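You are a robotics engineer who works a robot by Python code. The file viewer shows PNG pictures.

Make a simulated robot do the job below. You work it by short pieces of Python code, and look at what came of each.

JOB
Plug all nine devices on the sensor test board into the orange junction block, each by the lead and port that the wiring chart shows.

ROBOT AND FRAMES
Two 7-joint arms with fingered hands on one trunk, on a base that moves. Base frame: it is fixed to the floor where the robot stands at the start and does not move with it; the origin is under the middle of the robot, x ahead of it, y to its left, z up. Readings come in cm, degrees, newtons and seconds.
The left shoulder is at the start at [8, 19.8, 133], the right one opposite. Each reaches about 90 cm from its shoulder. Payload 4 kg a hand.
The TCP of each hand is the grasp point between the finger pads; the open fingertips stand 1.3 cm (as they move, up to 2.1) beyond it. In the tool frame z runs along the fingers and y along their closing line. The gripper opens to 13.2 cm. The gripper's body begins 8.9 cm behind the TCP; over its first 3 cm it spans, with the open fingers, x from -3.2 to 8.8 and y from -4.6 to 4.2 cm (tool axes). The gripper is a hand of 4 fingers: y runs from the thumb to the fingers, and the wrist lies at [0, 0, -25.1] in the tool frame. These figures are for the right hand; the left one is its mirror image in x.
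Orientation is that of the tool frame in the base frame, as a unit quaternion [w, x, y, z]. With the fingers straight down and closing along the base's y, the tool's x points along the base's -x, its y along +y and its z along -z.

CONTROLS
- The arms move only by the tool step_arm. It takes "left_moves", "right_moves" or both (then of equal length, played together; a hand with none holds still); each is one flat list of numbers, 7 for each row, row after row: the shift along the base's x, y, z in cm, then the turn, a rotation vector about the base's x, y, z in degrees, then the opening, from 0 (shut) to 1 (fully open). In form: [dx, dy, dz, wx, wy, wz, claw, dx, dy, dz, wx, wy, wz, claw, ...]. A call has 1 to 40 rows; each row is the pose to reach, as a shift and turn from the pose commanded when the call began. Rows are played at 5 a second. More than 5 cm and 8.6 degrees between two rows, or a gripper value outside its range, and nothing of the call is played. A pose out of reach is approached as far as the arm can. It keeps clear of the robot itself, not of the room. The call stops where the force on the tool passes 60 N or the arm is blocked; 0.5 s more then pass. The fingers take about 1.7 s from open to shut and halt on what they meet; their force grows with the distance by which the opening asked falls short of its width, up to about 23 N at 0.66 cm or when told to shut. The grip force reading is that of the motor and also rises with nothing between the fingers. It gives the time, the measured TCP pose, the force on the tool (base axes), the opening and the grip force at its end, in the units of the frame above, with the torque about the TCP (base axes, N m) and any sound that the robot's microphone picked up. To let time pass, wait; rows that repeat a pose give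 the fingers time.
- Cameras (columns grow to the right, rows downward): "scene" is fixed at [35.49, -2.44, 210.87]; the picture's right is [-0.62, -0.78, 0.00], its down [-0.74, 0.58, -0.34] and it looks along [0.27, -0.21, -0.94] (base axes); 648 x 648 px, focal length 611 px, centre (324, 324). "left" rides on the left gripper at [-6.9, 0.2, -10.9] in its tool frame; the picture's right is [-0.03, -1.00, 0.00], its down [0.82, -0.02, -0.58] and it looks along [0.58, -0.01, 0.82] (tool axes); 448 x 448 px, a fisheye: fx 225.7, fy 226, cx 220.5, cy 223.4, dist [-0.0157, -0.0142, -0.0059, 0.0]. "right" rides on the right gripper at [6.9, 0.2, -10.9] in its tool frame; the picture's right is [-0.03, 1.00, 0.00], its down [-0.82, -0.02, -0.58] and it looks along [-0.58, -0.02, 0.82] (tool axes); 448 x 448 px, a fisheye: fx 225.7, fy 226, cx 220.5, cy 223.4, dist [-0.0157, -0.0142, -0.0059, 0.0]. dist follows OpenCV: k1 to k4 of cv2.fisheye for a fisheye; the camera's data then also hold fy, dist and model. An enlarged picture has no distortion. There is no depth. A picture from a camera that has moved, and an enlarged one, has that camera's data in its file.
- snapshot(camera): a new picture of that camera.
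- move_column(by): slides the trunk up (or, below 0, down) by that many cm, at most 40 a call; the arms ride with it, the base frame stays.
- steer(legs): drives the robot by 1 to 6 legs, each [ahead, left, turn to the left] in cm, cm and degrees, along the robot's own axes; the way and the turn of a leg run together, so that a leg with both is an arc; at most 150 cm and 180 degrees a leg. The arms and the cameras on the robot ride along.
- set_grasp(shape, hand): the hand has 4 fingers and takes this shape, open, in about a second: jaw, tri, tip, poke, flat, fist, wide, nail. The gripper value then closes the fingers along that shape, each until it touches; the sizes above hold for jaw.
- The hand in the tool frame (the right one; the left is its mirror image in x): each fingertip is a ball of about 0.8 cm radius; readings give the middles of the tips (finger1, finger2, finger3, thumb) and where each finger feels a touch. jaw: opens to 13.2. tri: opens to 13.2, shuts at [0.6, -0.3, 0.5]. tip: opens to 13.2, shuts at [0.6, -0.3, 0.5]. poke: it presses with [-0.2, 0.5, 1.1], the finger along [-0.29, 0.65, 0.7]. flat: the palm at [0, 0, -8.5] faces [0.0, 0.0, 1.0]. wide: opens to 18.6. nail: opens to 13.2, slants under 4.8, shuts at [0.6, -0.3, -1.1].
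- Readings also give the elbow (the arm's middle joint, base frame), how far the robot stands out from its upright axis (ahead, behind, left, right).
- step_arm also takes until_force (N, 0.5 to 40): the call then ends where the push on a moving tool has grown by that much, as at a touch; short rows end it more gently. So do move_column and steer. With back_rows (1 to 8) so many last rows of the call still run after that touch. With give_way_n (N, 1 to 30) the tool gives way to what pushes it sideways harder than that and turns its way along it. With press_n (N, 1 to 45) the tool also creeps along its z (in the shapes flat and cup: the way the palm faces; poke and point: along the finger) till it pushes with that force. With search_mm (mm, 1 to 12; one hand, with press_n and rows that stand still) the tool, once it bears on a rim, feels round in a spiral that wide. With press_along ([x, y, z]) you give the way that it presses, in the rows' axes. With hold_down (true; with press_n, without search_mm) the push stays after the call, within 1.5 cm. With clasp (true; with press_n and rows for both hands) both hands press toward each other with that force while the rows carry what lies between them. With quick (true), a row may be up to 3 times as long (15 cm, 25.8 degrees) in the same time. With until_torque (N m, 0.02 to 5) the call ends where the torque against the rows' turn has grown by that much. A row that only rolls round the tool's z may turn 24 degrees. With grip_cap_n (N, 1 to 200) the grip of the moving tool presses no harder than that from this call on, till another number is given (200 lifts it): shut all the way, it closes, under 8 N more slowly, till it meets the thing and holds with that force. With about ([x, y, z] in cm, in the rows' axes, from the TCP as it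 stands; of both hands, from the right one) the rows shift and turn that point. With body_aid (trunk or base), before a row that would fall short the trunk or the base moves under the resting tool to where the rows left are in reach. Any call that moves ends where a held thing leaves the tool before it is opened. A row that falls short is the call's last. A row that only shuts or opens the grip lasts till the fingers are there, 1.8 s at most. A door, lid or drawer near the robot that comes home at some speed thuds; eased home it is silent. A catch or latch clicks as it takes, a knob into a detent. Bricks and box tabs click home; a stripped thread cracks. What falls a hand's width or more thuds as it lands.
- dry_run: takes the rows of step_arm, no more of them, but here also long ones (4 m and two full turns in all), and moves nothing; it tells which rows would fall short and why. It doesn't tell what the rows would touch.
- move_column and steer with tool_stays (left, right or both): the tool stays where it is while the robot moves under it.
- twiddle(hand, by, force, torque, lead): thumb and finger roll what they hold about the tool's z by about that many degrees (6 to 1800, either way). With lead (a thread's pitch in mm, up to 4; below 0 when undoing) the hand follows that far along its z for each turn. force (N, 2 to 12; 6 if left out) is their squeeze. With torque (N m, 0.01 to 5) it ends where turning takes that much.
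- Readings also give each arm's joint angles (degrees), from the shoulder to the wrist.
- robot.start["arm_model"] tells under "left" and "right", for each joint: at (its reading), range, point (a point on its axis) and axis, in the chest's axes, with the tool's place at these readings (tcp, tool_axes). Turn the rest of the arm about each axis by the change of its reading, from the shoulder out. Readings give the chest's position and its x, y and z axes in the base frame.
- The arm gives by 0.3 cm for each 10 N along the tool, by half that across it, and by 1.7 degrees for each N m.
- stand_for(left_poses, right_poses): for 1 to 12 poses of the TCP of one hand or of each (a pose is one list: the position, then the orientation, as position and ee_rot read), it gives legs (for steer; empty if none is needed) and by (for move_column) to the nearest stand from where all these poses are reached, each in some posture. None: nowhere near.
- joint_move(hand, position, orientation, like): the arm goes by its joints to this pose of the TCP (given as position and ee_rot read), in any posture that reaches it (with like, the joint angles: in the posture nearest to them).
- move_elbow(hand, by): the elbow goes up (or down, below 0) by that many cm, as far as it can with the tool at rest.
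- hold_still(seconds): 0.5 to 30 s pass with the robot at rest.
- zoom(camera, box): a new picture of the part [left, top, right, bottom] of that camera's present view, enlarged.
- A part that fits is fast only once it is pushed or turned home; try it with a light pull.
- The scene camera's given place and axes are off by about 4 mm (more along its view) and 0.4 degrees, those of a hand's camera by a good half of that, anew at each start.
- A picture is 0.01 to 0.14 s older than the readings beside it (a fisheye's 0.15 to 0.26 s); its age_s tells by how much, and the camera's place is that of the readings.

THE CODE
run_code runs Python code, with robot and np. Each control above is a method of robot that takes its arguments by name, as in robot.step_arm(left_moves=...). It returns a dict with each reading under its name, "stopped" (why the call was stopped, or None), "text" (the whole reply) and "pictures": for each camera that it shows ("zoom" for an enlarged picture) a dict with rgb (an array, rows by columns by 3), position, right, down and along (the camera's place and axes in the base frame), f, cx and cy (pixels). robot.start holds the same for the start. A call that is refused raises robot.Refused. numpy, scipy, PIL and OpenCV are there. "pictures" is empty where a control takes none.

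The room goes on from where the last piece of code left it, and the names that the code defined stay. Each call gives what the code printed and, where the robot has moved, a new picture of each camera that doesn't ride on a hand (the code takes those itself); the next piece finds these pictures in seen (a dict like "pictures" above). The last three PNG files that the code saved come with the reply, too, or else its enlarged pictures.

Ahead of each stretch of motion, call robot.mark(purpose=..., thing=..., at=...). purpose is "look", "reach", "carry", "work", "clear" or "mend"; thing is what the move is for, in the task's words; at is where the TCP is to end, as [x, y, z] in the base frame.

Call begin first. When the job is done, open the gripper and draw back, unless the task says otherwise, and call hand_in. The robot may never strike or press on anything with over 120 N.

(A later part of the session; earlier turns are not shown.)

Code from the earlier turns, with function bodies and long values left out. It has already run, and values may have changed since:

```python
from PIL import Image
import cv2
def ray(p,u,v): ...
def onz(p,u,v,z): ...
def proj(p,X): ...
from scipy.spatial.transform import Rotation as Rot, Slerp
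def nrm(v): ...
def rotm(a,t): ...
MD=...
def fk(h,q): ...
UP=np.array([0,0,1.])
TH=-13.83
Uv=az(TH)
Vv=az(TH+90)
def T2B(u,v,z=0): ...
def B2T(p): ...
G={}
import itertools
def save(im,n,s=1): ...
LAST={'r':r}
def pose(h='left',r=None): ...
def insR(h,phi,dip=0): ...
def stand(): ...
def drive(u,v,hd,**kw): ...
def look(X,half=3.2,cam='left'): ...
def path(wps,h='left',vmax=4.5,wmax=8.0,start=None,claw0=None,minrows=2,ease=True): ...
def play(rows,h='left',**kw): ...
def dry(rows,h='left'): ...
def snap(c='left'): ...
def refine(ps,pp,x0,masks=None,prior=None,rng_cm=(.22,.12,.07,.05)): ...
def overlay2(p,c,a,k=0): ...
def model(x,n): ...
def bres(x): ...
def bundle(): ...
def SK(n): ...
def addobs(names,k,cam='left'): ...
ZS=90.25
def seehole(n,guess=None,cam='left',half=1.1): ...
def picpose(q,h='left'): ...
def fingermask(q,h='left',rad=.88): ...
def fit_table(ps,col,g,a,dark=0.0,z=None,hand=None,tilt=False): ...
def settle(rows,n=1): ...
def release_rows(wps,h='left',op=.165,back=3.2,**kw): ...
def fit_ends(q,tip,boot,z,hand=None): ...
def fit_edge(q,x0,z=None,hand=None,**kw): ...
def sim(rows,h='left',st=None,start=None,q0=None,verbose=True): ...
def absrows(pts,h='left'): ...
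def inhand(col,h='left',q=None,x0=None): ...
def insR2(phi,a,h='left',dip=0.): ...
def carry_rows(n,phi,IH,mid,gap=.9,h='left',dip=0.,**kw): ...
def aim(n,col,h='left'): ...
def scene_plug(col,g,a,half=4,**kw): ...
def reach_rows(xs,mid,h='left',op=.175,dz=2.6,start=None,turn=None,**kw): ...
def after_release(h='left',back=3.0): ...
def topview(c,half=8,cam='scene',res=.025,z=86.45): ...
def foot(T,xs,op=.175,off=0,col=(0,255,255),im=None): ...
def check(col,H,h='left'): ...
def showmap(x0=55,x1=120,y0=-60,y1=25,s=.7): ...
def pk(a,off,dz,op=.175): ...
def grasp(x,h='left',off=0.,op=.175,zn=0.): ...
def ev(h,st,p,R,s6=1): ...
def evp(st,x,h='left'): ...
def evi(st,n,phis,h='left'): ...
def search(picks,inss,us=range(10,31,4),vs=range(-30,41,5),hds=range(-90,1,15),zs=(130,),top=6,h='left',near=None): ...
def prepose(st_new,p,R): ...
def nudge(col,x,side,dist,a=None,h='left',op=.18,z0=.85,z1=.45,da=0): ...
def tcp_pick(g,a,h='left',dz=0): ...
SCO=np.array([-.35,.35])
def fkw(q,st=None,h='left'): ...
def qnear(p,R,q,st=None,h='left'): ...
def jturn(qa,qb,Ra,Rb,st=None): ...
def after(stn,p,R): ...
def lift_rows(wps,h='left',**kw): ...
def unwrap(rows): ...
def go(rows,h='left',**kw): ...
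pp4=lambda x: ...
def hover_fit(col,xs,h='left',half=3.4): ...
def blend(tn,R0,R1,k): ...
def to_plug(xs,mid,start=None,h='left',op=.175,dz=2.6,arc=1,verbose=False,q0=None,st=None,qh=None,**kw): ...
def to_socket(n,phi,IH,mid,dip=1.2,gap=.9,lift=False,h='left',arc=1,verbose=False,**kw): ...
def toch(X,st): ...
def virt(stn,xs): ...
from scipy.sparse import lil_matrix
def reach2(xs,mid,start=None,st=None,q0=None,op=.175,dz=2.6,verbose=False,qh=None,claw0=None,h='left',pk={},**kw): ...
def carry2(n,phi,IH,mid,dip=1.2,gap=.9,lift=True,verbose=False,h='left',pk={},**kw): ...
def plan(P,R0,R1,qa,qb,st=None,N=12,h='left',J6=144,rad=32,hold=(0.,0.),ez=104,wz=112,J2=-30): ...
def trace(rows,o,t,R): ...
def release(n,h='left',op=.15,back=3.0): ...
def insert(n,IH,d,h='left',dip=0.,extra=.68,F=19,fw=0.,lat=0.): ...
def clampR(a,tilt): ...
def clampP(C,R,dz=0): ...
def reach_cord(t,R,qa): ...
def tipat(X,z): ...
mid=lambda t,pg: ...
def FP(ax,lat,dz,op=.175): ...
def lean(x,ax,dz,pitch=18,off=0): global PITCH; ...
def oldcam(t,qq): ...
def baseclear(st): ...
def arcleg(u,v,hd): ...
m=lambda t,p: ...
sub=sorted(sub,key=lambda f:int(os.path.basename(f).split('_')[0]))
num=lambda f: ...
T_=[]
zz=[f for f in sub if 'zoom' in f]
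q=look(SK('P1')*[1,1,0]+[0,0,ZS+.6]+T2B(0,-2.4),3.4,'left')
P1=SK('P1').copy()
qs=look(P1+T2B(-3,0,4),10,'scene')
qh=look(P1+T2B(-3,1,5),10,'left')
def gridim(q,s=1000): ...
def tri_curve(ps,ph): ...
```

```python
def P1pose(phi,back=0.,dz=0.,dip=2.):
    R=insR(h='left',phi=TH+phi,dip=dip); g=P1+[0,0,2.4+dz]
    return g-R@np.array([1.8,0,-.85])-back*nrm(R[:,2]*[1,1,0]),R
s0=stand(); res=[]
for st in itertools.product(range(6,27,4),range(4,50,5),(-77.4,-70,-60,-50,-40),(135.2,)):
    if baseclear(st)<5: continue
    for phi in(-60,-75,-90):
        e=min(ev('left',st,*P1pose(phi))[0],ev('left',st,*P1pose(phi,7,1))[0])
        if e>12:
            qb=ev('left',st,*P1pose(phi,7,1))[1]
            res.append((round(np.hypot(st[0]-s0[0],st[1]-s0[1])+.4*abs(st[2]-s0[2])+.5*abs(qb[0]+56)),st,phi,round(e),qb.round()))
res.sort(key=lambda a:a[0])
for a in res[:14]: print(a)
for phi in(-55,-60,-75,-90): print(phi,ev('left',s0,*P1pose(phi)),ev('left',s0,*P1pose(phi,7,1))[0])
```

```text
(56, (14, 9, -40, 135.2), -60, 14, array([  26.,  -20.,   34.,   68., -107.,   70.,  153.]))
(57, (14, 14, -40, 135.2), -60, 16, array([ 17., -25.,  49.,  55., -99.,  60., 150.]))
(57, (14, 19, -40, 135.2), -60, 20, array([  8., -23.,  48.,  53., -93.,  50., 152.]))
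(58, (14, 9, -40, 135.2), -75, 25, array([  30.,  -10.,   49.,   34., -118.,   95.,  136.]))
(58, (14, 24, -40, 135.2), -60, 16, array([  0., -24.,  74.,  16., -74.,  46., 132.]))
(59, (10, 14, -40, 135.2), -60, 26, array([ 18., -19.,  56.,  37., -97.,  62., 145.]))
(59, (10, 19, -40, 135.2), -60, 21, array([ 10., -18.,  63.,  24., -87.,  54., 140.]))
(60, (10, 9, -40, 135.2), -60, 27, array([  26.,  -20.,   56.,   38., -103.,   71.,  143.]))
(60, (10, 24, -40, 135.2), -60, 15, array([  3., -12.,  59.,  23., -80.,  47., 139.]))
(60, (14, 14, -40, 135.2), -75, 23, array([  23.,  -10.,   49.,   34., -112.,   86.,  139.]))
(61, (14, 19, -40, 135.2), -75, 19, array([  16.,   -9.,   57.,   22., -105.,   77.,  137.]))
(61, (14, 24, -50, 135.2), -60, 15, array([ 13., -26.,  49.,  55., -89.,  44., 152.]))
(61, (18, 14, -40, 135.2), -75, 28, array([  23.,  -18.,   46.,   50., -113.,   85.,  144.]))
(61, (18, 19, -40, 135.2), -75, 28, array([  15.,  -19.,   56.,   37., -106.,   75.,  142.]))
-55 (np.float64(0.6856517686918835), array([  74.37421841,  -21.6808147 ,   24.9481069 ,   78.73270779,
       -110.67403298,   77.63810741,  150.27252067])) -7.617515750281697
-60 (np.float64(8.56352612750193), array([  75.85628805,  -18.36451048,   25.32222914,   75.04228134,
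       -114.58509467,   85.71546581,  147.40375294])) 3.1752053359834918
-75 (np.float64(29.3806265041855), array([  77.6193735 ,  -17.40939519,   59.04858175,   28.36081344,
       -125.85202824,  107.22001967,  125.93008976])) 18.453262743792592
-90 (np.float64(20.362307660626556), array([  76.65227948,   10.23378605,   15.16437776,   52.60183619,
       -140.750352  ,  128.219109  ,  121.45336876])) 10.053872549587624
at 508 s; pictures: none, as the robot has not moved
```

```python
for E_ in [(10,14,-42,135.2),(12,12,-45,135.2),(14,9,-45,135.2),(12,10,-42,135.2)]:
    PH=-72
    st_=after(E_,*pose()); pp_,Rp=P1pose(PH,6,.3)
    LV=lambda ph:insR('left',TH+ph,2)
    wps=[(T2B(60,1,104),LV(24),.5),(T2B(71,4,107),LV(5),.2),(T2B(78,5.5,106),LV(-25),.175),(T2B(76.5,5,101),LV(-56),.175),(pp_,Rp,.175)]
    rows=settle(path(wps,start=st_,claw0=1,wmax=6.5)); print(E_,B2T(st_[0][:2]).round(1),round(ev('left',E_,*P1pose(PH))[0]),round(baseclear(E_)))
    o=sim(rows,st=E_,start=st_)
trace(rows,o,*st_)
```

```text
(10, 14, -42, 135.2) [50.9 -2.1] 16 16
sim n 21 wrist radius min 31.0 dist 41.6 57.3 margin 0.3 step 180.5 J2min -48.0 J6 0.0 156.0 end [  24.   -2.   45.   29. -108.   81.  138.]
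(12, 12, -45, 135.2) [52.  -6.2] 25 18
sim n 21 wrist radius min 27.1 dist 38.7 56.6 margin 1.7 step 136.5 J2min -59.0 J6 7.0 159.0 end [  31.  -11.   52.   30. -111.   86.  136.]
(14, 9, -45, 135.2) [54.  -9.2] 32 20
sim n 21 wrist radius min 23.8 dist 36.4 56.4 margin 1.6 step 181.3 J2min -64.0 J6 8.0 162.0 end [  36.  -16.   53.   36. -115.   91.  136.]
(12, 10, -42, 135.2) [52.9 -6.1] 24 19
sim n 21 wrist radius min 27.1 dist 38.6 56.4 margin 1.6 step 163.0 J2min -58.0 J6 9.0 158.0 end [  30.   -9.   51.   29. -112.   88.  136.]
[53.8 -4.6] 98.6 low [53. -5.] 94.0 wrist [ 33. -19.] 99.0 r 43.0 [-55.  -2.  54.  22.  30. 158. -50.]
[55.9 -1.9] 101.1 low [55. -2.] 97.0 wrist [ 34. -15.] 101.0 r 39.0 [-53. -18.  63.  36.  38. 144. -47.]
[58.7  0.4] 103.3 low [58. -0.] 99.0 wrist [ 36. -11.] 104.0 r 35.0 [-49. -29.  66.  49.  46. 129. -42.]
[62.2  1.6] 104.9 low [61.  1.] 100.0 wrist [39. -7.] 106.0 r 33.0 [-43. -37.  69.  57.  56. 111. -36.]
[66.1  2.7] 106.1 low [65.  2.] 102.0 wrist [42. -3.] 107.0 r 30.0 [-35. -41.  68.  66.  65.  92. -31.]
[69.7  3.7] 106.9 low [69.  4.] 102.0 wrist [45.  0.] 108.0 r 29.0 [-26. -44.  67.  71.  74.  74. -26.]
[72.1  4.3] 107.0 low [71.  4.] 103.0 wrist [47.  3.] 108.0 r 28.0 [-19. -44.  63.  77.  82.  58. -25.]
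[74.1  4.7] 106.9 low [73.  5.] 102.0 wrist [49.  7.] 108.0 r 27.0 [-11. -45.  62.  79.  91.  41. -23.]
[75.9  5.1] 106.7 low [75.  5.] 102.0 wrist [51. 10.] 108.0 r 27.0 [ -3. -45.  61.  79. 103.  26. -27.]
[77.2  5.4] 106.4 low [76.  6.] 102.0 wrist [53. 13.] 107.0 r 28.0 [  4. -48.  68.  72. 120.  10. -35.]
[77.9  5.5] 106.1 low [77.  6.] 102.0 wrist [55. 15.] 107.0 r 28.0 [ 10. -58.  93.  47. -43.   9. 128.]
[78.   5.5] 105.7 low [77.  6.] 101.0 wrist [56. 18.] 107.0 r 29.0 [ 16. -56.  92.  46. -76.  20. 155.]
[77.8  5.4] 105.0 low [77.  6.] 101.0 wrist [57. 20.] 106.0 r 29.0 [ 21. -51.  86.  49. -90.  32. 162.]
[77.5  5.3] 104.1 low [77.  6.] 100.0 wrist [59. 22.] 105.0 r 31.0 [ 25. -46.  81.  48. -97.  44. 161.]
[77.1  5.2] 102.9 low [76.  6.] 98.0 wrist [60. 24.] 104.0 r 32.0 [  28.  -39.   75.   48. -102.   55.  159.]
[76.7  5.1] 101.6 low [76.  6.] 97.0 wrist [62. 25.] 102.0 r 34.0 [  31.  -33.   71.   44. -105.   66.  154.]
[76.2  4.6] 99.9 low [76.  6.] 95.0 wrist [64. 26.] 101.0 r 36.0 [  32.  -27.   68.   37. -108.   75.  148.]
[75.7  3. ] 97.5 low [75.  4.] 93.0 wrist [65. 26.] 98.0 r 37.0 [  31.  -18.   60.   34. -110.   82.  142.]
[75.3  1.5] 95.6 low [75.  3.] 91.0 wrist [67. 25.] 96.0 r 39.0 [  30.  -12.   54.   31. -112.   86.  138.]
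[75.1  0.9] 94.7 low [75.  2.] 90.0 wrist [67. 25.] 96.0 r 39.0 [  30.   -9.   51.   29. -112.   88.  136.]
[75.1  0.9] 94.7 low [75.  2.] 90.0 wrist [67. 25.] 96.0 r 39.0 [  30.   -9.   51.   29. -112.   88.  136.]
at 508 s; pictures: none, as the robot has not moved
```

```python
import scipy.optimize as so
def segd(P,a,b):
    d=b-a; s=np.clip((P-a)@d/(d@d),0,1); return np.linalg.norm(P-a-s[:,None]*d,axis=1)
CAPS=[(T2B(62.6,2.3,86),T2B(62.6,2.3,97),1.5),(T2B(59,2.3,89),T2B(59,-44,89),2),(T2B(63,-3.5,96),T2B(63,-44,96),1.5),(T2B(63,2,97.3),T2B(73,-3.5,98),.5),(T2B(76,-8,98),T2B(76,-12,106),4),(T2B(76.7,-4,90),T2B(76.7,-4,99),.8)]
def clearance(q,st):
    p,R,PP,A=fk('left',q); C=rotm(UP,np.radians(st[2])); O=T2B(st[0],st[1],st[3])
    pts=[p+R@k for k in([0,0,-1.5],[0,3.5,-3.5],[0,-3.5,-3.5],[0,0,-11],[-8.3,0,-12.5],[0,0,-18],[0,0,-25])]+[PP[5]*a+PP[3]*(1-a) for a in(.66,.33,0)]
    rad=np.array([3,3.4,3.4,4.8,2.3,4,5.6,5.5,5.5,6]); W=np.array(pts)@C.T+O
    d=np.min([segd(W,a,b)-r_ for a,b,r_ in CAPS],0)-rad
    dt=np.hypot(np.maximum(0,51-W@Uv),np.maximum(0,W[:,2]-85.75))-rad
    return np.minimum(d,dt),p,R,PP
def plan3(qa,qb,st,N=12):
    rg=MD['left']['rg']; sh=G['left']['P'][1]; s=np.linspace(0,1,N+2); Q0=np.array([qa+(qb-qa)*a for a in s[1:-1]]); fa=fk('left',qa); fb=fk('left',qb)
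    def res(x):
        Q=np.r_[[qa],x.reshape(N,7),[qb]]; blk=[];Ps=[fa[0]];Rs=[fa[1]]
        for i in range(1,N+1):
            c,p,R,PP=clearance(Q[i],st); Ps.append(p);Rs.append(R); m_=np.minimum(Q[i]-rg[:,0],rg[:,1]-Q[i]); W=PP[5]-sh
            blk.append(np.r_[np.maximum(0,2.5-c)*6,np.maximum(0,18-m_)*.6,max(0,48-Q[i,5])*1.5,max(0,-26-Q[i,1])*1.5,max(0,33-np.hypot(*W[:2]))*2])
        Ps.append(fb[0]);Rs.append(fb[1])
        out=[np.r_[(Q[i+1]-Q[i])*.2,np.degrees(Rot.from_matrix(Rs[i+1]@Rs[i].T).as_rotvec())*.3,(Ps[i+1]-Ps[i])*.7] for i in range(N+1)]
        return np.r_[np.concatenate(blk),np.concatenate(out)]
    nb=20; S=lil_matrix((N*nb+(N+1)*13,N*7))
    for i in range(N): S[i*nb:(i+1)*nb,i*7:i*7+7]=1; S[N*nb+i*13:N*nb+(i+2)*13,i*7:i*7+7]=1
    o=so.least_squares(res,Q0.ravel(),jac_sparsity=S,max_nfev=120,x_scale=10.); return o.x.reshape(N,7),o.cost
def toP1(st,start,PH=-72,back=7,verbose=True):
    qa=np.array(LAST['r']['left_joint angles'],float); pp_,Rp=P1pose(PH,back,.3); qb=ev('left',st,pp_,Rp)[1]
    Q,cost=plan3(qa,qb,st); s=np.linspace(0,1,len(Q)+2)[1:-1]
    e0=start[0]-fkw(qa,st)[0]; e1=pp_-fkw(qb,st)[0]; Ea=Rot.from_matrix(start[1]@fkw(qa,st)[1].T).as_rotvec()
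    wps=[(fkw(q,st)[0]+e0*(1-a)+e1*a,Rot.from_rotvec(Ea*(1-a)).as_matrix()@fkw(q,st)[1],float(np.interp(a,[0,.3],[1,.2]))) for q,a in zip(Q,s)]+[(pp_,Rp,.2)]
    rows=settle(path(wps,start=start,claw0=1,wmax=7.5)); print(st,'cost',round(cost),'end',round(ev('left',st,*P1pose(PH))[0]),'clear',min(clearance(q,st)[0].min() for q in Q).round(1)); o=sim(rows,st=st,start=start)
    if verbose: trace(rows,o,*start)
    return rows,pp_
for E_ in [(10,14,-42,135.2),(12,16,-45,135.2),(12,10,-45,135.2),(14,9,-55,135.2)]:
    rows,pp_=toP1(E_,after(E_,*pose()),verbose=(E_[1]==16))
```

```text
(10, 14, -42, 135.2) cost 250 end 16 clear 2.4
sim n 23 wrist radius min 32.8 dist 52.3 58.6 margin 4.0 step 14.8 J2min -25.0 J6 77.0 160.0 end [  25.   -3.   46.   29. -109.   82.  137.]
(12, 16, -45, 135.2) cost 254 end 23 clear 2.4
sim n 23 wrist radius min 32.3 dist 52.3 58.6 margin 4.3 step 16.0 J2min -26.0 J6 76.0 160.0 end [  26.  -12.   56.   26. -107.   80.  136.]
[52.8 -2.2] 98.0 low [52. -3.] 93.0 wrist [ 31. -15.] 97.0 r 44.0 [-55.   5.  45.  20.  27. 160. -49.]
[54.4 -2.3] 99.4 low [46. -7.] 95.0 wrist [ 32. -13.] 96.0 r 42.0 [-54.   1.  42.  28.  27. 150. -43.]
[55.7 -2.3] 100.7 low [48. -6.] 95.0 wrist [ 33. -12.] 95.0 r 41.0 [-53.  -2.  41.  32.  27. 141. -35.]
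[56.9 -2.2] 102.0 low [49. -5.] 96.0 wrist [ 35. -10.] 94.0 r 39.0 [-50.  -5.  43.  32.  25. 135. -27.]
[58.2 -2.2] 103.3 low [51. -5.] 96.0 wrist [36. -8.] 93.0 r 38.0 [-48.  -8.  45.  31.  23. 127. -19.]
[59.5 -2.1] 104.7 low [53. -4.] 97.0 wrist [38. -6.] 92.0 r 36.0 [-44. -11.  45.  35.  20. 120. -10.]
[60.8 -2.1] 106.2 low [54. -3.] 98.0 wrist [40. -4.] 92.0 r 35.0 [-40. -13.  45.  37.  17. 112.  -1.]
[62.1 -2.1] 107.8 low [56. -3.] 99.0 wrist [43. -2.] 92.0 r 34.0 [-35. -16.  47.  38.  13. 104.   9.]
[63.4 -2.1] 109.5 low [58. -2.] 100.0 wrist [45. -0.] 92.0 r 33.0 [-29. -19.  50.  38.   7.  98.  20.]
[64.7 -2. ] 111.6 low [60. -1.] 102.0 wrist [48.  2.] 93.0 r 33.0 [-23. -22.  53.  39.   1.  90.  32.]
[66.2 -1.7] 113.3 low [62. -0.] 104.0 wrist [51.  5.] 94.0 r 33.0 [-16. -24.  55.  40.  -8.  84.  45.]
[69.2  1. ] 112.7 low [66.  3.] 103.0 wrist [55. 10.] 94.0 r 32.0 [ -4. -26.  58.  38. -21.  80.  61.]
[71.3  2.2] 111.6 low [68.  6.] 102.0 wrist [58. 14.] 94.0 r 33.0 [  4. -24.  57.  38. -33.  78.  75.]
[72.3  2.2] 109.7 low [69.  7.] 101.0 wrist [59. 16.] 94.0 r 33.0 [  9. -24.  59.  34. -43.  77.  84.]
[73.2  2.5] 107.8 low [70.  8.] 100.0 wrist [61. 19.] 94.0 r 33.0 [ 14. -23.  59.  33. -53.  76.  94.]
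[74.   2.7] 105.6 low [70.  9.] 98.0 wrist [62. 21.] 94.0 r 34.0 [ 18. -22.  58.  32. -63.  76. 103.]
[74.6  3.1] 103.4 low [71. 10.] 97.0 wrist [63. 23.] 94.0 r 35.0 [ 22. -20.  57.  31. -73.  77. 111.]
[75.1  3.3] 101.1 low [71. 11.] 95.0 wrist [64. 25.] 94.0 r 36.0 [ 24. -18.  58.  29. -83.  78. 118.]
[75.4  3.3] 98.9 low [72. 12.] 94.0 wrist [65. 26.] 95.0 r 37.0 [ 26. -16.  58.  26. -91.  80. 124.]
[75.3  2.9] 96.8 low [75.  4.] 92.0 wrist [66. 26.] 95.0 r 37.0 [  27.  -14.   55.   28. -100.   80.  131.]
[75.   2.2] 95.3 low [75.  3.] 91.0 wrist [67. 26.] 95.0 r 38.0 [  27.  -12.   56.   26. -105.   80.  135.]
[74.8  1.9] 94.7 low [74.  3.] 90.0 wrist [67. 26.] 96.0 r 38.0 [  26.  -12.   56.   26. -107.   80.  136.]
[74.8  1.9] 94.7 low [74.  3.] 90.0 wrist [67. 26.] 96.0 r 38.0 [  26.  -12.   56.   26. -107.   80.  136.]
(12, 10, -45, 135.2) cost 332 end 26 clear 2.2
sim n 27 wrist radius min 33.0 dist 50.9 58.7 margin 2.7 step 13.1 J2min -27.0 J6 91.0 161.0 end [  35.  -12.   56.   26. -114.   91.  133.]
(14, 9, -55, 135.2) cost 519 end 33 clear 1.8
sim n 32 wrist radius min 35.0 dist 51.2 59.9 margin 2.7 step 14.1 J2min -23.0 J6 99.0 161.0 end [  53.  -20.   56.   38. -121.  100.  132.]
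at 508 s; pictures: none, as the robot has not moved
```

```python
E_=(11,16,-44,135.2)
robot.mark(purpose='mend',thing='plug in port 1',at=P1pose(-72)[0].tolist())
drive(*E_[:3])
def clearance(q,st):
    p,R,PP,A=fk('left',q); C=rotm(UP,np.radians(st[2])); O=T2B(st[0],st[1],st[3])
    pts=[p+R@k for k in([0,0,-1.5],[0,3.5,-3.5],[0,-3.5,-3.5],[0,0,-11],[-8.3,0,-12.5],[0,0,-18],[0,0,-25])]+[PP[5]*a+PP[3]*(1-a) for a in(.66,.33,0)]
    rad=np.array([3,3.4,3.4,4.8,2.3,4,5.6,5.5,5.5,6]); W=np.array(pts)@C.T+O
    d=np.min([segd(W,a,b)-r_ for a,b,r_ in CAPS],0)-rad-np.array([0,0,0,.5,0,1.5,3,2,1,1])
    dt=np.hypot(np.maximum(0,51-W@Uv),np.maximum(0,W[:,2]-85.75))-rad-np.array([0,0,0,0,0,0,1.8,1,1,1])
    return np.minimum(d,dt),p,R,PP
rows,pp_=toP1(stand(),pose(),back=7.5); r=dry(unwrap(rows))
q=look(P1+[0,0,1.5],4,'left'); save(np.hstack([snap('left')['rgb'],q['rgb']]),'fit',1.5)
```

```text
t 510.2 stopped None {'position': [49.69, -13.75, 97.11], 'ee_rot': [0.698, -0.119, 0.694, 0.132], 'ft_force': [0.5, 0.2, 0.3], 'wrist_torque': [-0.02, 0.0, 0.01], 'finger_gap': 13.11, 'grasp_force': 0.0, 'fingertips': [[-1.81, 7.45, 0.67], [1.8, 7.42, 0.66], [1.8, -7.53, 0.64], [-1.91, -7.43, 0.49]], 'joint angles': [-56.0, 6.1, 49.2, 12.8, 26.7, 165.0, -51.3], 'elbow': [30.57, 4.24, 111.97]}
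  >> stops so far: 2
stand [ 10.8  15.9 -44.2 135.1] [52.0, 27.5, 28.9, 47.6]
(np.float64(10.813595334644107), np.float64(15.854537392764353), -44.2, 135.11) cost 287 end 19 clear 2.2
sim n 23 wrist radius min 33.5 dist 50.9 58.5 margin 5.4 step 15.2 J2min -26.0 J6 71.0 159.0 end [  26.   -8.   51.   29. -108.   81.  138.]
[52.4 -1.6] 97.9 low [52. -2.] 93.0 wrist [ 31. -15.] 97.0 r 44.0 [-55.   5.  42.  24.  27. 159. -50.]
[54.1 -1.7] 99.6 low [46. -6.] 95.0 wrist [ 32. -13.] 96.0 r 43.0 [-53.   1.  44.  27.  28. 148. -41.]
[55.5 -1.8] 101.1 low [47. -6.] 96.0 wrist [ 33. -12.] 95.0 r 41.0 [-51.  -2.  44.  30.  28. 140. -33.]
[56.9 -1.9] 102.7 low [49. -5.] 96.0 wrist [ 35. -10.] 95.0 r 40.0 [-49.  -5.  43.  33.  26. 133. -26.]
[58.3 -2. ] 104.3 low [51. -5.] 97.0 wrist [36. -9.] 94.0 r 39.0 [-46.  -7.  43.  35.  24. 125. -18.]
[59.7 -2.1] 106.0 low [53. -4.] 98.0 wrist [38. -7.] 94.0 r 37.0 [-43. -10.  44.  37.  22. 117.  -9.]
[61.2 -2.2] 107.8 low [55. -4.] 100.0 wrist [41. -5.] 94.0 r 36.0 [-38. -13.  47.  38.  19. 109.   1.]
[62.8 -2.3] 109.9 low [57. -3.] 101.0 wrist [43. -3.] 94.0 r 36.0 [-33. -16.  47.  41.  16.  99.  11.]
[64.4 -2.4] 112.2 low [59. -3.] 103.0 wrist [46. -1.] 95.0 r 35.0 [-28. -19.  51.  43.  11.  90.  23.]
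[66.1 -2.6] 115.3 low [61. -2.] 106.0 wrist [49.  1.] 98.0 r 35.0 [-22. -22.  56.  44.   7.  80.  36.]
[68.3 -1.4] 115.9 low [64. -0.] 106.0 wrist [52.  5.] 98.0 r 35.0 [-14. -24.  57.  44.  -3.  73.  51.]
[70.6  2.1] 114.4 low [67.  4.] 105.0 wrist [56. 11.] 96.0 r 33.0 [ -3. -26.  59.  41. -18.  72.  66.]
[72.1  3.5] 112.8 low [68.  7.] 104.0 wrist [58. 15.] 95.0 r 34.0 [  6. -24.  57.  40. -32.  73.  78.]
[72.9  3.2] 111.3 low [69.  8.] 103.0 wrist [59. 17.] 96.0 r 34.0 [ 10. -23.  57.  39. -42.  71.  89.]
[73.6  3. ] 109.4 low [70.  8.] 101.0 wrist [61. 19.] 96.0 r 34.0 [ 14. -22.  57.  38. -53.  71.  99.]
[74.2  2.9] 107.3 low [71.  9.] 100.0 wrist [62. 21.] 96.0 r 35.0 [ 18. -20.  56.  37. -64.  72. 108.]
[74.7  2.9] 104.9 low [71. 10.] 98.0 wrist [63. 23.] 96.0 r 36.0 [ 21. -18.  55.  36. -74.  73. 116.]
[75.   3.1] 102.5 low [71. 11.] 97.0 wrist [64. 24.] 96.0 r 37.0 [ 23. -16.  53.  35. -83.  75. 123.]
[75.3  3.3] 100.0 low [72. 12.] 95.0 wrist [65. 26.] 96.0 r 38.0 [ 26. -13.  52.  34. -93.  78. 129.]
[75.1  3.1] 97.4 low [75.  4.] 93.0 wrist [66. 26.] 96.0 r 39.0 [  27.  -11.   53.   29. -100.   80.  133.]
[74.8  2.6] 95.5 low [75.  4.] 91.0 wrist [67. 26.] 96.0 r 39.0 [  26.   -9.   51.   29. -106.   81.  136.]
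[74.7  2.3] 94.7 low [74.  3.] 90.0 wrist [67. 26.] 96.0 r 40.0 [  26.   -8.   51.   29. -108.   81.  138.]
[74.7  2.3] 94.7 low [74.  3.] 90.0 wrist [67. 26.] 96.0 r 40.0 [  26.   -8.   51.   29. -108.   81.  138.]
dry 23 every row is in reach
left fingertips at the last pose, as now bent (base frame): [[80.5, -15.6, 96.6], [80.4, -15.5, 93.0], [65.6, -16.6, 93.0], [65.7, -16.6, 96.7]]
at 510 s; pictures: scene, fit.png
```

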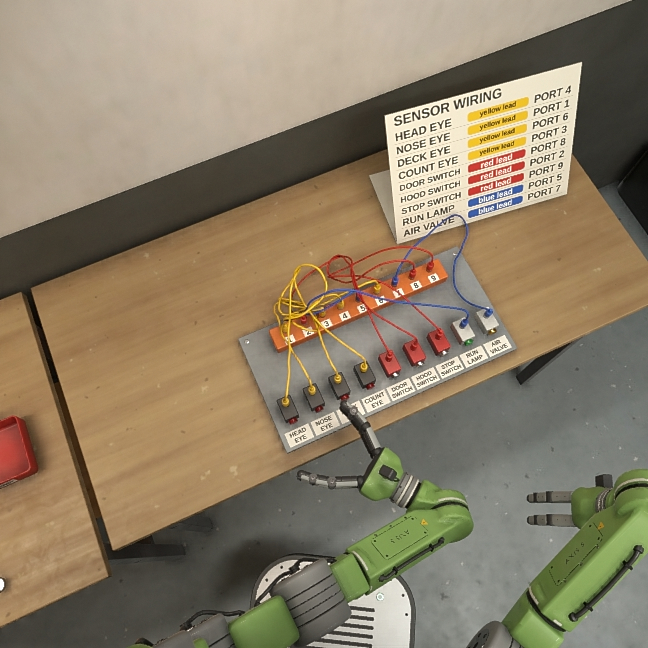

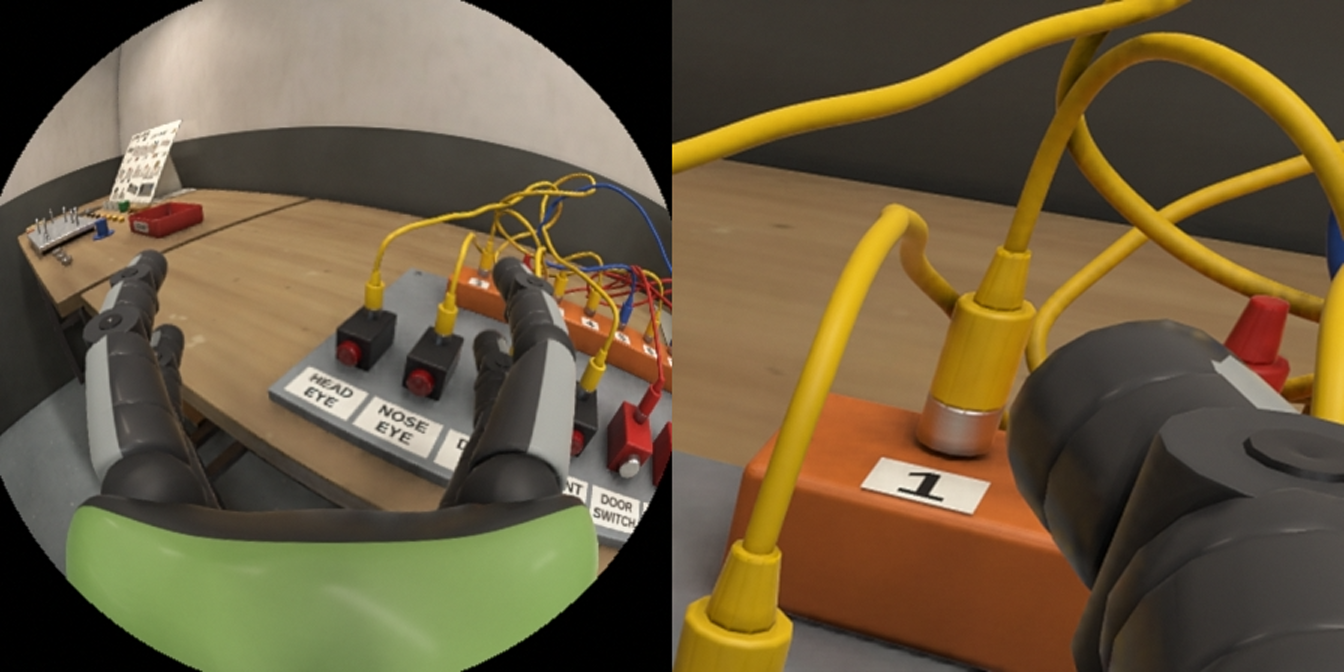

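```python
rows[:,6]=.2; rows[0,6]=.6
r=go(rows)
q=look(P1+[0,0,2.2],3.6,'left'); save(np.hstack([snap('left')['rgb'],q['rgb']]),'fit',1.8)
```

```text
t 515.6 stopped None {'position': [73.13, -15.45, 94.9], 'ee_rot': [0.508, 0.49, 0.526, -0.474], 'ft_force': [-0.1, 0.8, 0.9], 'wrist_torque': [0.03, 0.02, 0.02], 'finger_gap': 2.6, 'grasp_force': 0.0, 'fingertips': [[-1.81, 2.06, -1.09], [1.89, 2.08, -1.14], [1.83, -2.1, -1.08], [-1.79, -2.09, -1.04]], 'joint angles': [26.2, -10.4, 59.7, 19.2, -106.8, 81.6, 134.2], 'elbow': [45.36, 17.93, 110.25]}
  >> left joints allow a turn about the tool's z of: [320.0, -40.0] | stops so far: 2
at 516 s; pictures: scene, fit.png
```

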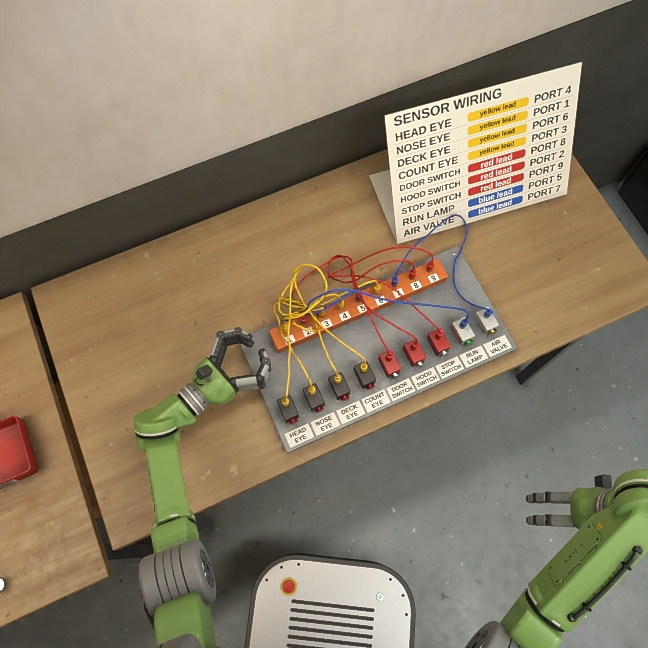

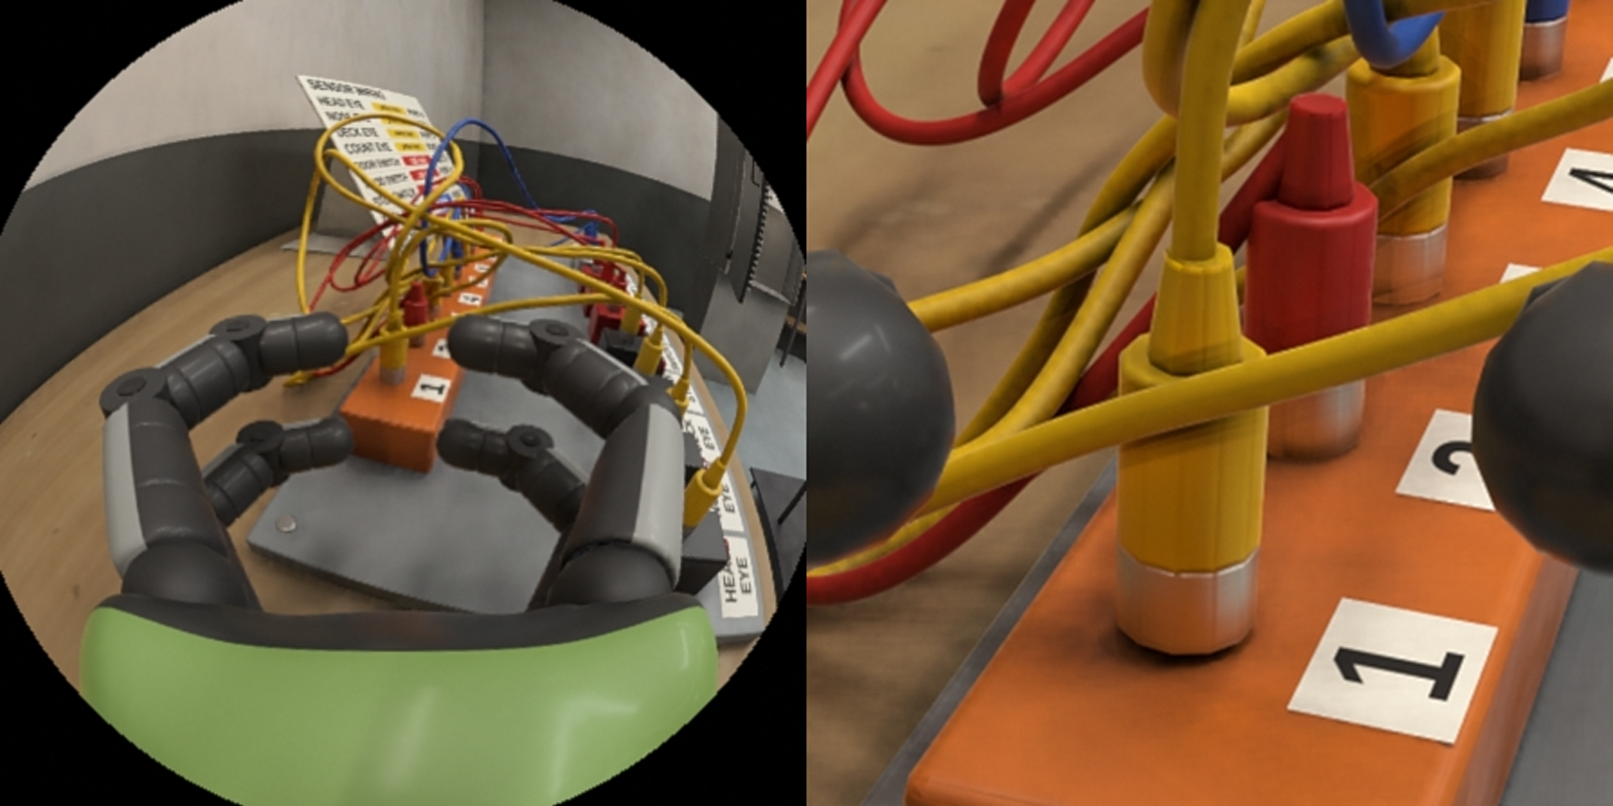

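```python
pp=lambda x:(np.array([x[0],x[1],ZS+.08]),-UP)
x=refine([q],pp,P1[:2].copy(),[fingermask(q,'left')],rng_cm=(.3,.15,.08,.05)); print(x.round(2),(x-P1[:2]).round(2),LAST['rms'])
save(overlay2(q,*pp(x)),'fit',1.6)
t,R=pose(); print((R.T@(np.r_[x,92.6]-t)).round(2))
# strand height where the fingertips will pass (plane through the plug, across the approach)
z_=nrm(R[:,2]*[1,1,0]); s_=q['rgb'].shape[0]/806
for px in((945-806,480),(1030-806,445),(1120-806,415),(1270-806,375),(1400-806,325),(1520-806,285)):
    o_,d_=ray(q,px[0]*s_,px[1]*s_); k=(-3.0-B2T(o_[:2])[1])/(d_@Vv); X=o_+k*d_; print(px,round((X-np.r_[x,0])@R[:,1]-(X[2])*R[2,1],2),round((X-np.r_[x,0])@z_,2),X[2].round(2))
PX=x.copy()
```

```text
[ 73.74 -22.14] [0.21 0.01] 0.005941876123293938
[2.07 0.14 6.8 ]
(139, 480) 2.27 -0.19 91.89
(224, 445) 1.45 -0.45 92.43
(314, 415) 0.63 -0.72 92.9
(464, 375) -0.66 -1.13 93.54
(594, 325) -1.69 -1.46 94.2
(714, 285) -2.58 -1.75 94.71
at 516 s; pictures: fit.png
```

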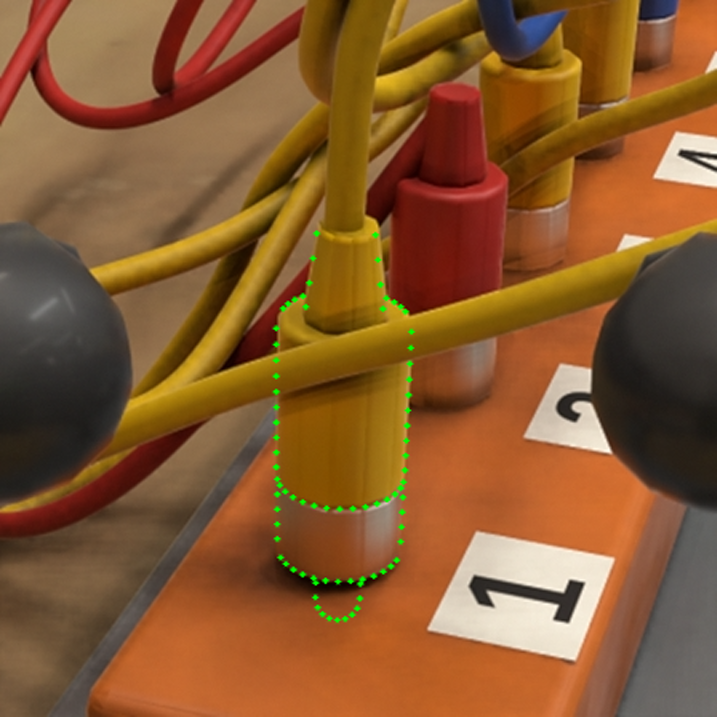

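```python
Rg=insR('left',TH-72,1.5); zf=nrm(Rg[:,2]*[1,1,0])
GP=lambda back,zc:np.r_[PX,zc]-Rg@np.array([1.8,0,-.85])-back*zf
robot.mark(purpose='mend',thing='plug in port 1',at=GP(0,92.4).tolist())
r=play(absrows([(GP(b_,zc),Rg,.2) for b_,zc in((6.6,93.15),(4.8,93.22),(3.0,93.25),(1.6,93.25),(.6,93.2),(.1,93.0),(0,92.6),(0,92.4),(0,92.4))]))
q=look(P1+[0,0,2.2],3.4,'left'); save(np.hstack([snap('left')['rgb'],q['rgb']]),'fit',1.8)
x=refine([q],pp,PX.copy(),[fingermask(q,'left')],rng_cm=(.3,.15,.08,.05)); t,R=pose(); print(x.round(2),(R.T@(np.r_[x,92.4]-t)).round(2),LAST['rms'])
```

```text
t 517.5 stopped None {'position': [73.59, -23.15, 94.12], 'ee_rot': [0.51, 0.487, 0.528, -0.473], 'ft_force': [1.6, 0.3, -0.5], 'wrist_torque': [0.0, 0.01, 0.01], 'finger_gap': 2.6, 'grasp_force': 0.1, 'fingertips': [[-1.81, 2.06, -1.09], [1.89, 2.08, -1.14], [1.83, -2.1, -1.08], [-1.79, -2.09, -1.04]], 'joint angles': [16.7, 2.4, 49.3, 14.2, -97.2, 71.0, 133.5], 'elbow': [48.1, 14.37, 110.6]}
  >> left joints allow a turn about the tool's z of: [320.0, -40.0] | stops so far: 2
[ 73.74 -21.92] [ 1.76  0.25 -1.16] 0.011732596413186518
at 518 s; pictures: scene, fit.png
```

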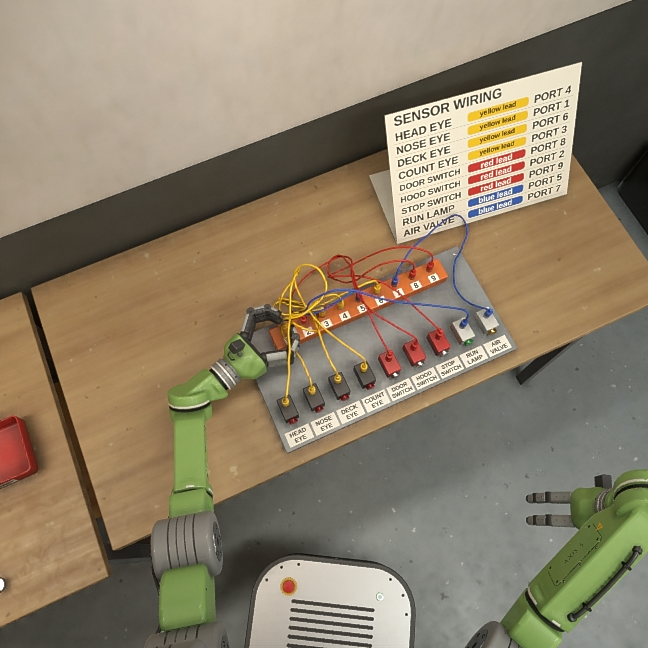

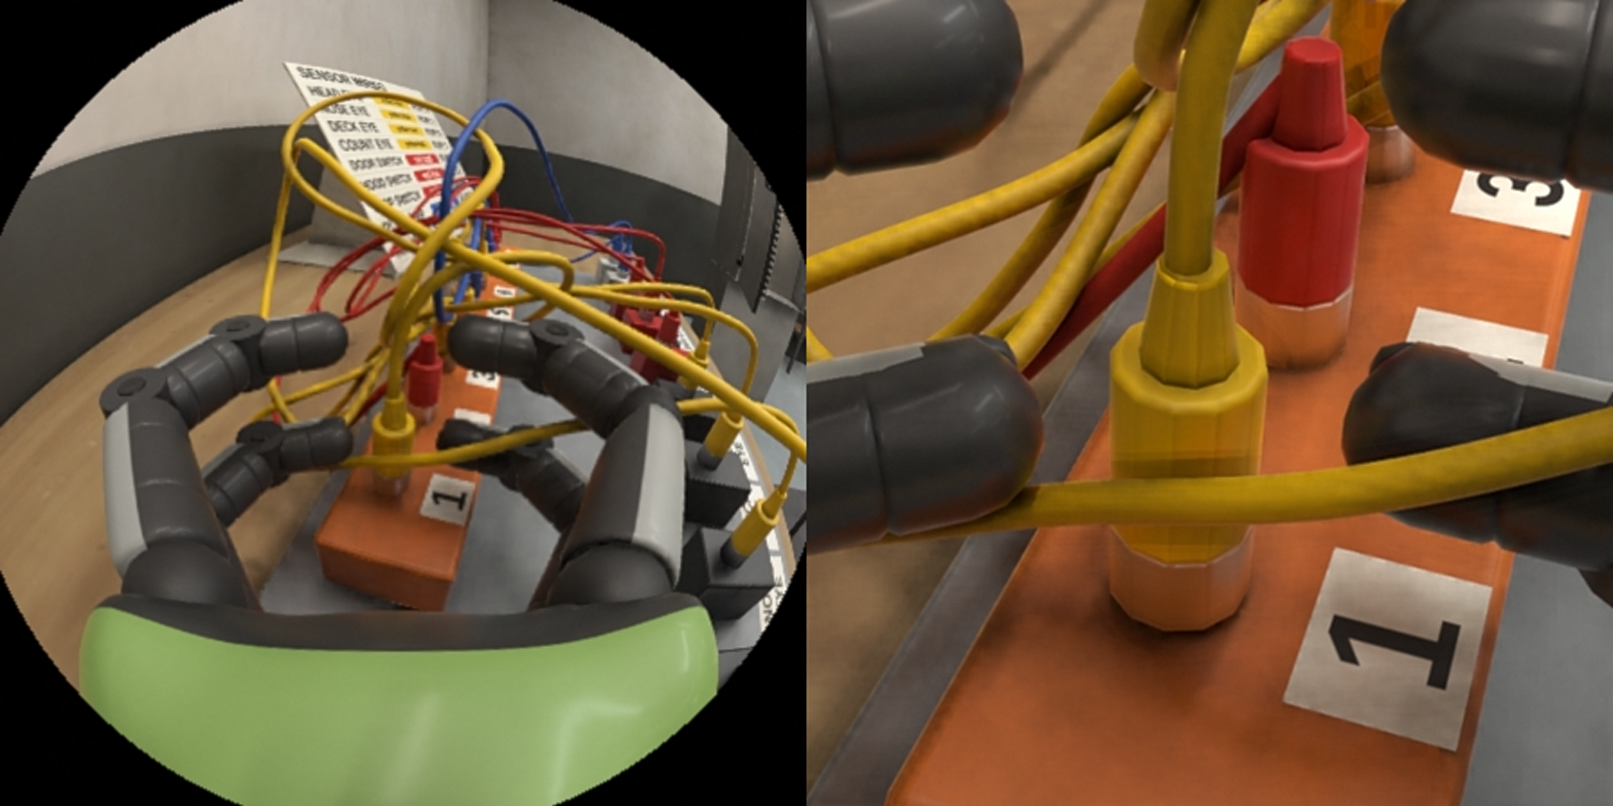

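```python
e=.22*R[:,1]-.24*R[:,2]; e[2]=-.05
robot.mark(purpose='mend',thing='press the plug home in port 1',at=(t+e-[0,0,.1]).tolist())
r=play([[*e,0,0,0,.17],[*e,0,0,0,0],[*e,0,0,0,0]],grip_cap_n=22)
if r['left_grasp_force']>12 and np.linalg.norm(r['left_ft_force'])<10:
    r=play([[0,0,-z,0,0,0,0] for z in np.linspace(.1,.85,6)],until_force=18)
q=look(P1+[0,0,1.6],2.6,'left'); save(np.hstack([snap('left')['rgb'],q['rgb']]),'fit',1.8)
```

```text
t 518.8 stopped None {'position': [73.85, -22.59, 93.89], 'ee_rot': [0.509, 0.487, 0.529, -0.472], 'ft_force': [-1.0, 2.6, -0.4], 'mean force': [-1.11, 1.6, 0.09], 'wrist_torque': [0.11, 0.03, 0.0], 'finger_gap': 0.57, 'grasp_force': 21.9, 'fingertips': [[-1.78, 0.5, -1.43], [1.77, 1.18, -1.25], [1.81, -1.31, -1.22], [-1.98, -0.61, -1.49]], 'touch': [None, [1.82, 0.64, -0.5], [2.09, -0.81, -0.47], None], 'joint angles': [17.2, 2.5, 49.2, 14.1, -97.7, 71.4, 133.5], 'elbow': [48.61, 14.32, 110.64]}
  >> left joints allow a turn about the tool's z of: [320.0, -40.0] | stops so far: 2
t 519.5 stopped stopped in row 1 (left hand): the held thing left the tool; the commanded pose is now the measured one {'position': [73.84, -22.71, 94.02], 'ee_rot': [0.507, 0.489, 0.53, -0.473], 'ft_force': [-0.7, 3.4, -0.4], 'wrist_torque': [0.1, 0.06, -0.02], 'finger_gap': 0.27, 'grasp_force': 21.4, 'fingertips': [[-1.9, 0.56, -1.43], [1.77, 1.11, -1.09], [1.78, -1.32, -1.15], [-1.91, -0.47, -1.35]], 'touch': [None, [1.81, 0.59, -0.44], [2.05, -0.78, -0.41], None], 'joint angles': [17.3, 2.1, 49.8, 14.1, -98.1, 71.4, 134.0], 'elbow': [48.14, 14.38, 110.79]}
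  >> left joints allow a turn about the tool's z of: [320.0, -40.0] | stops so far: 2 | stopped in row 1 (left hand): the held thing left the tool; the commanded pose is now the measured one
at 519 s; pictures: scene, fit.png
```

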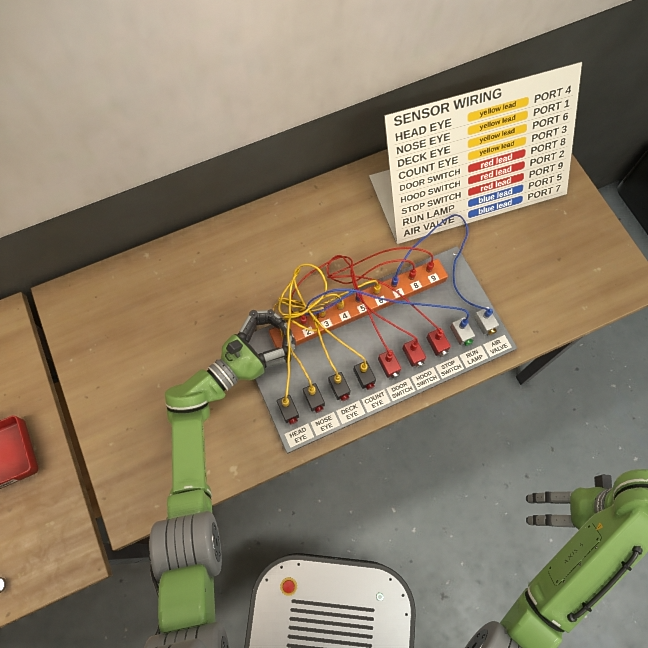

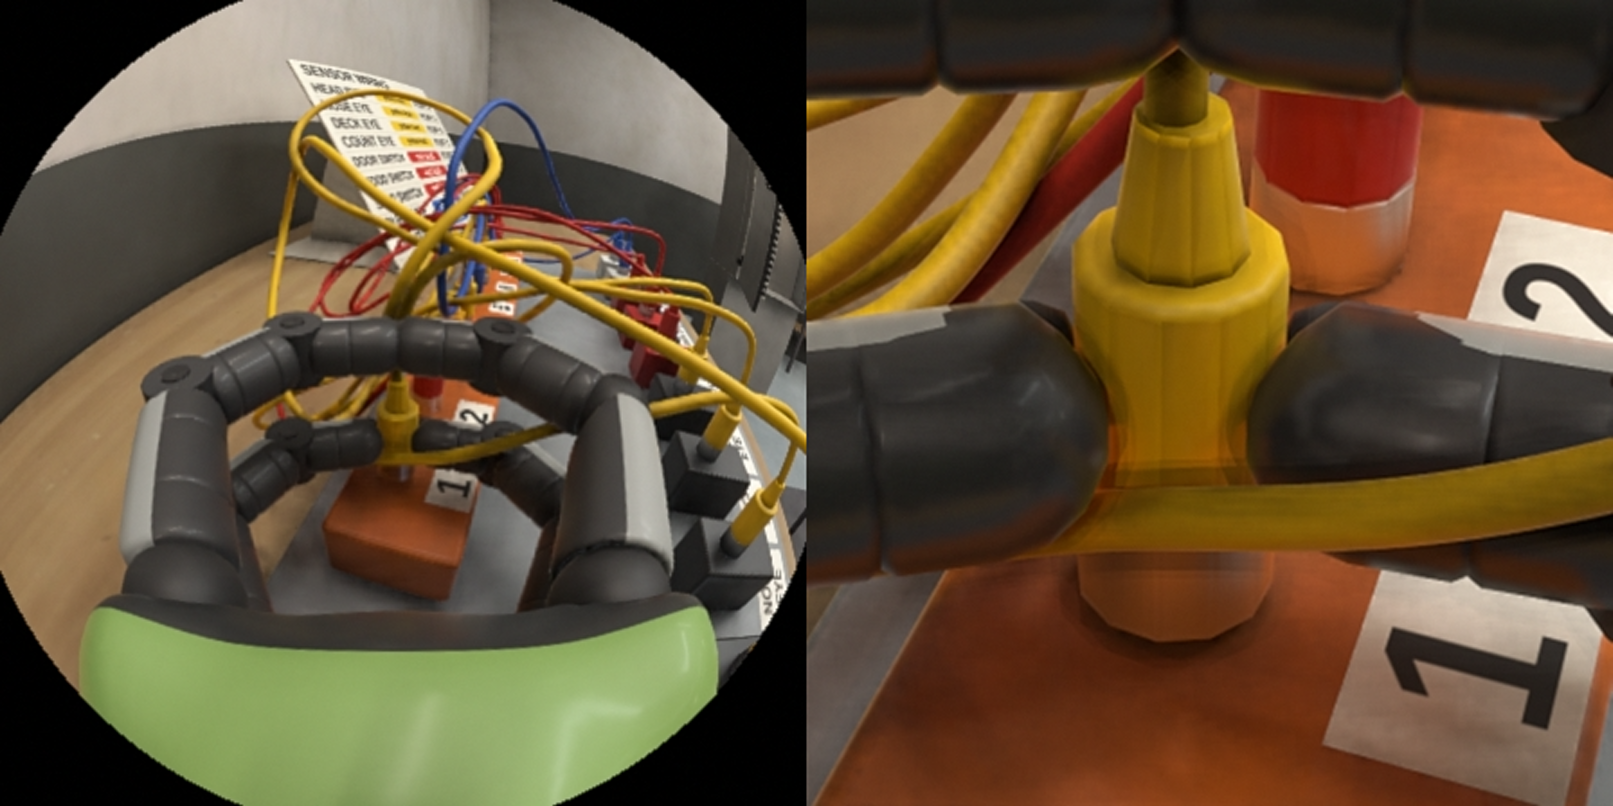

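```python
t,R=pose(); f_=.08*nrm(R[:,2]*[1,1,0])
r=play([[*(f_-[0,0,z]),0,0,0,0] for z in np.linspace(.1,.85,6)],until_force=18)
q=look(P1+[0,0,1.6],2.6,'left'); save(np.hstack([snap('left')['rgb'],q['rgb']]),'fit',1.8)
```

```text
t 521.1 stopped None {'position': [73.84, -22.85, 93.85], 'ee_rot': [0.511, 0.487, 0.528, -0.473], 'ft_force': [-2.5, 2.2, 11.1], 'wrist_torque': [0.12, 0.05, -0.04], 'finger_gap': 0.18, 'grasp_force': 22.0, 'fingertips': [[-1.78, 0.52, -1.32], [1.8, 1.1, -0.98], [1.78, -1.35, -0.99], [-1.91, -0.47, -1.35]], 'touch': [None, [1.94, 0.61, -0.31], [1.95, -0.78, -0.26], None], 'joint angles': [17.1, 2.8, 47.7, 16.2, -98.0, 71.3, 134.5], 'elbow': [48.43, 14.3, 110.14]}
  >> left joints allow a turn about the tool's z of: [320.0, -40.0] | stops so far: 2
at 521 s; pictures: scene, fit.png
```

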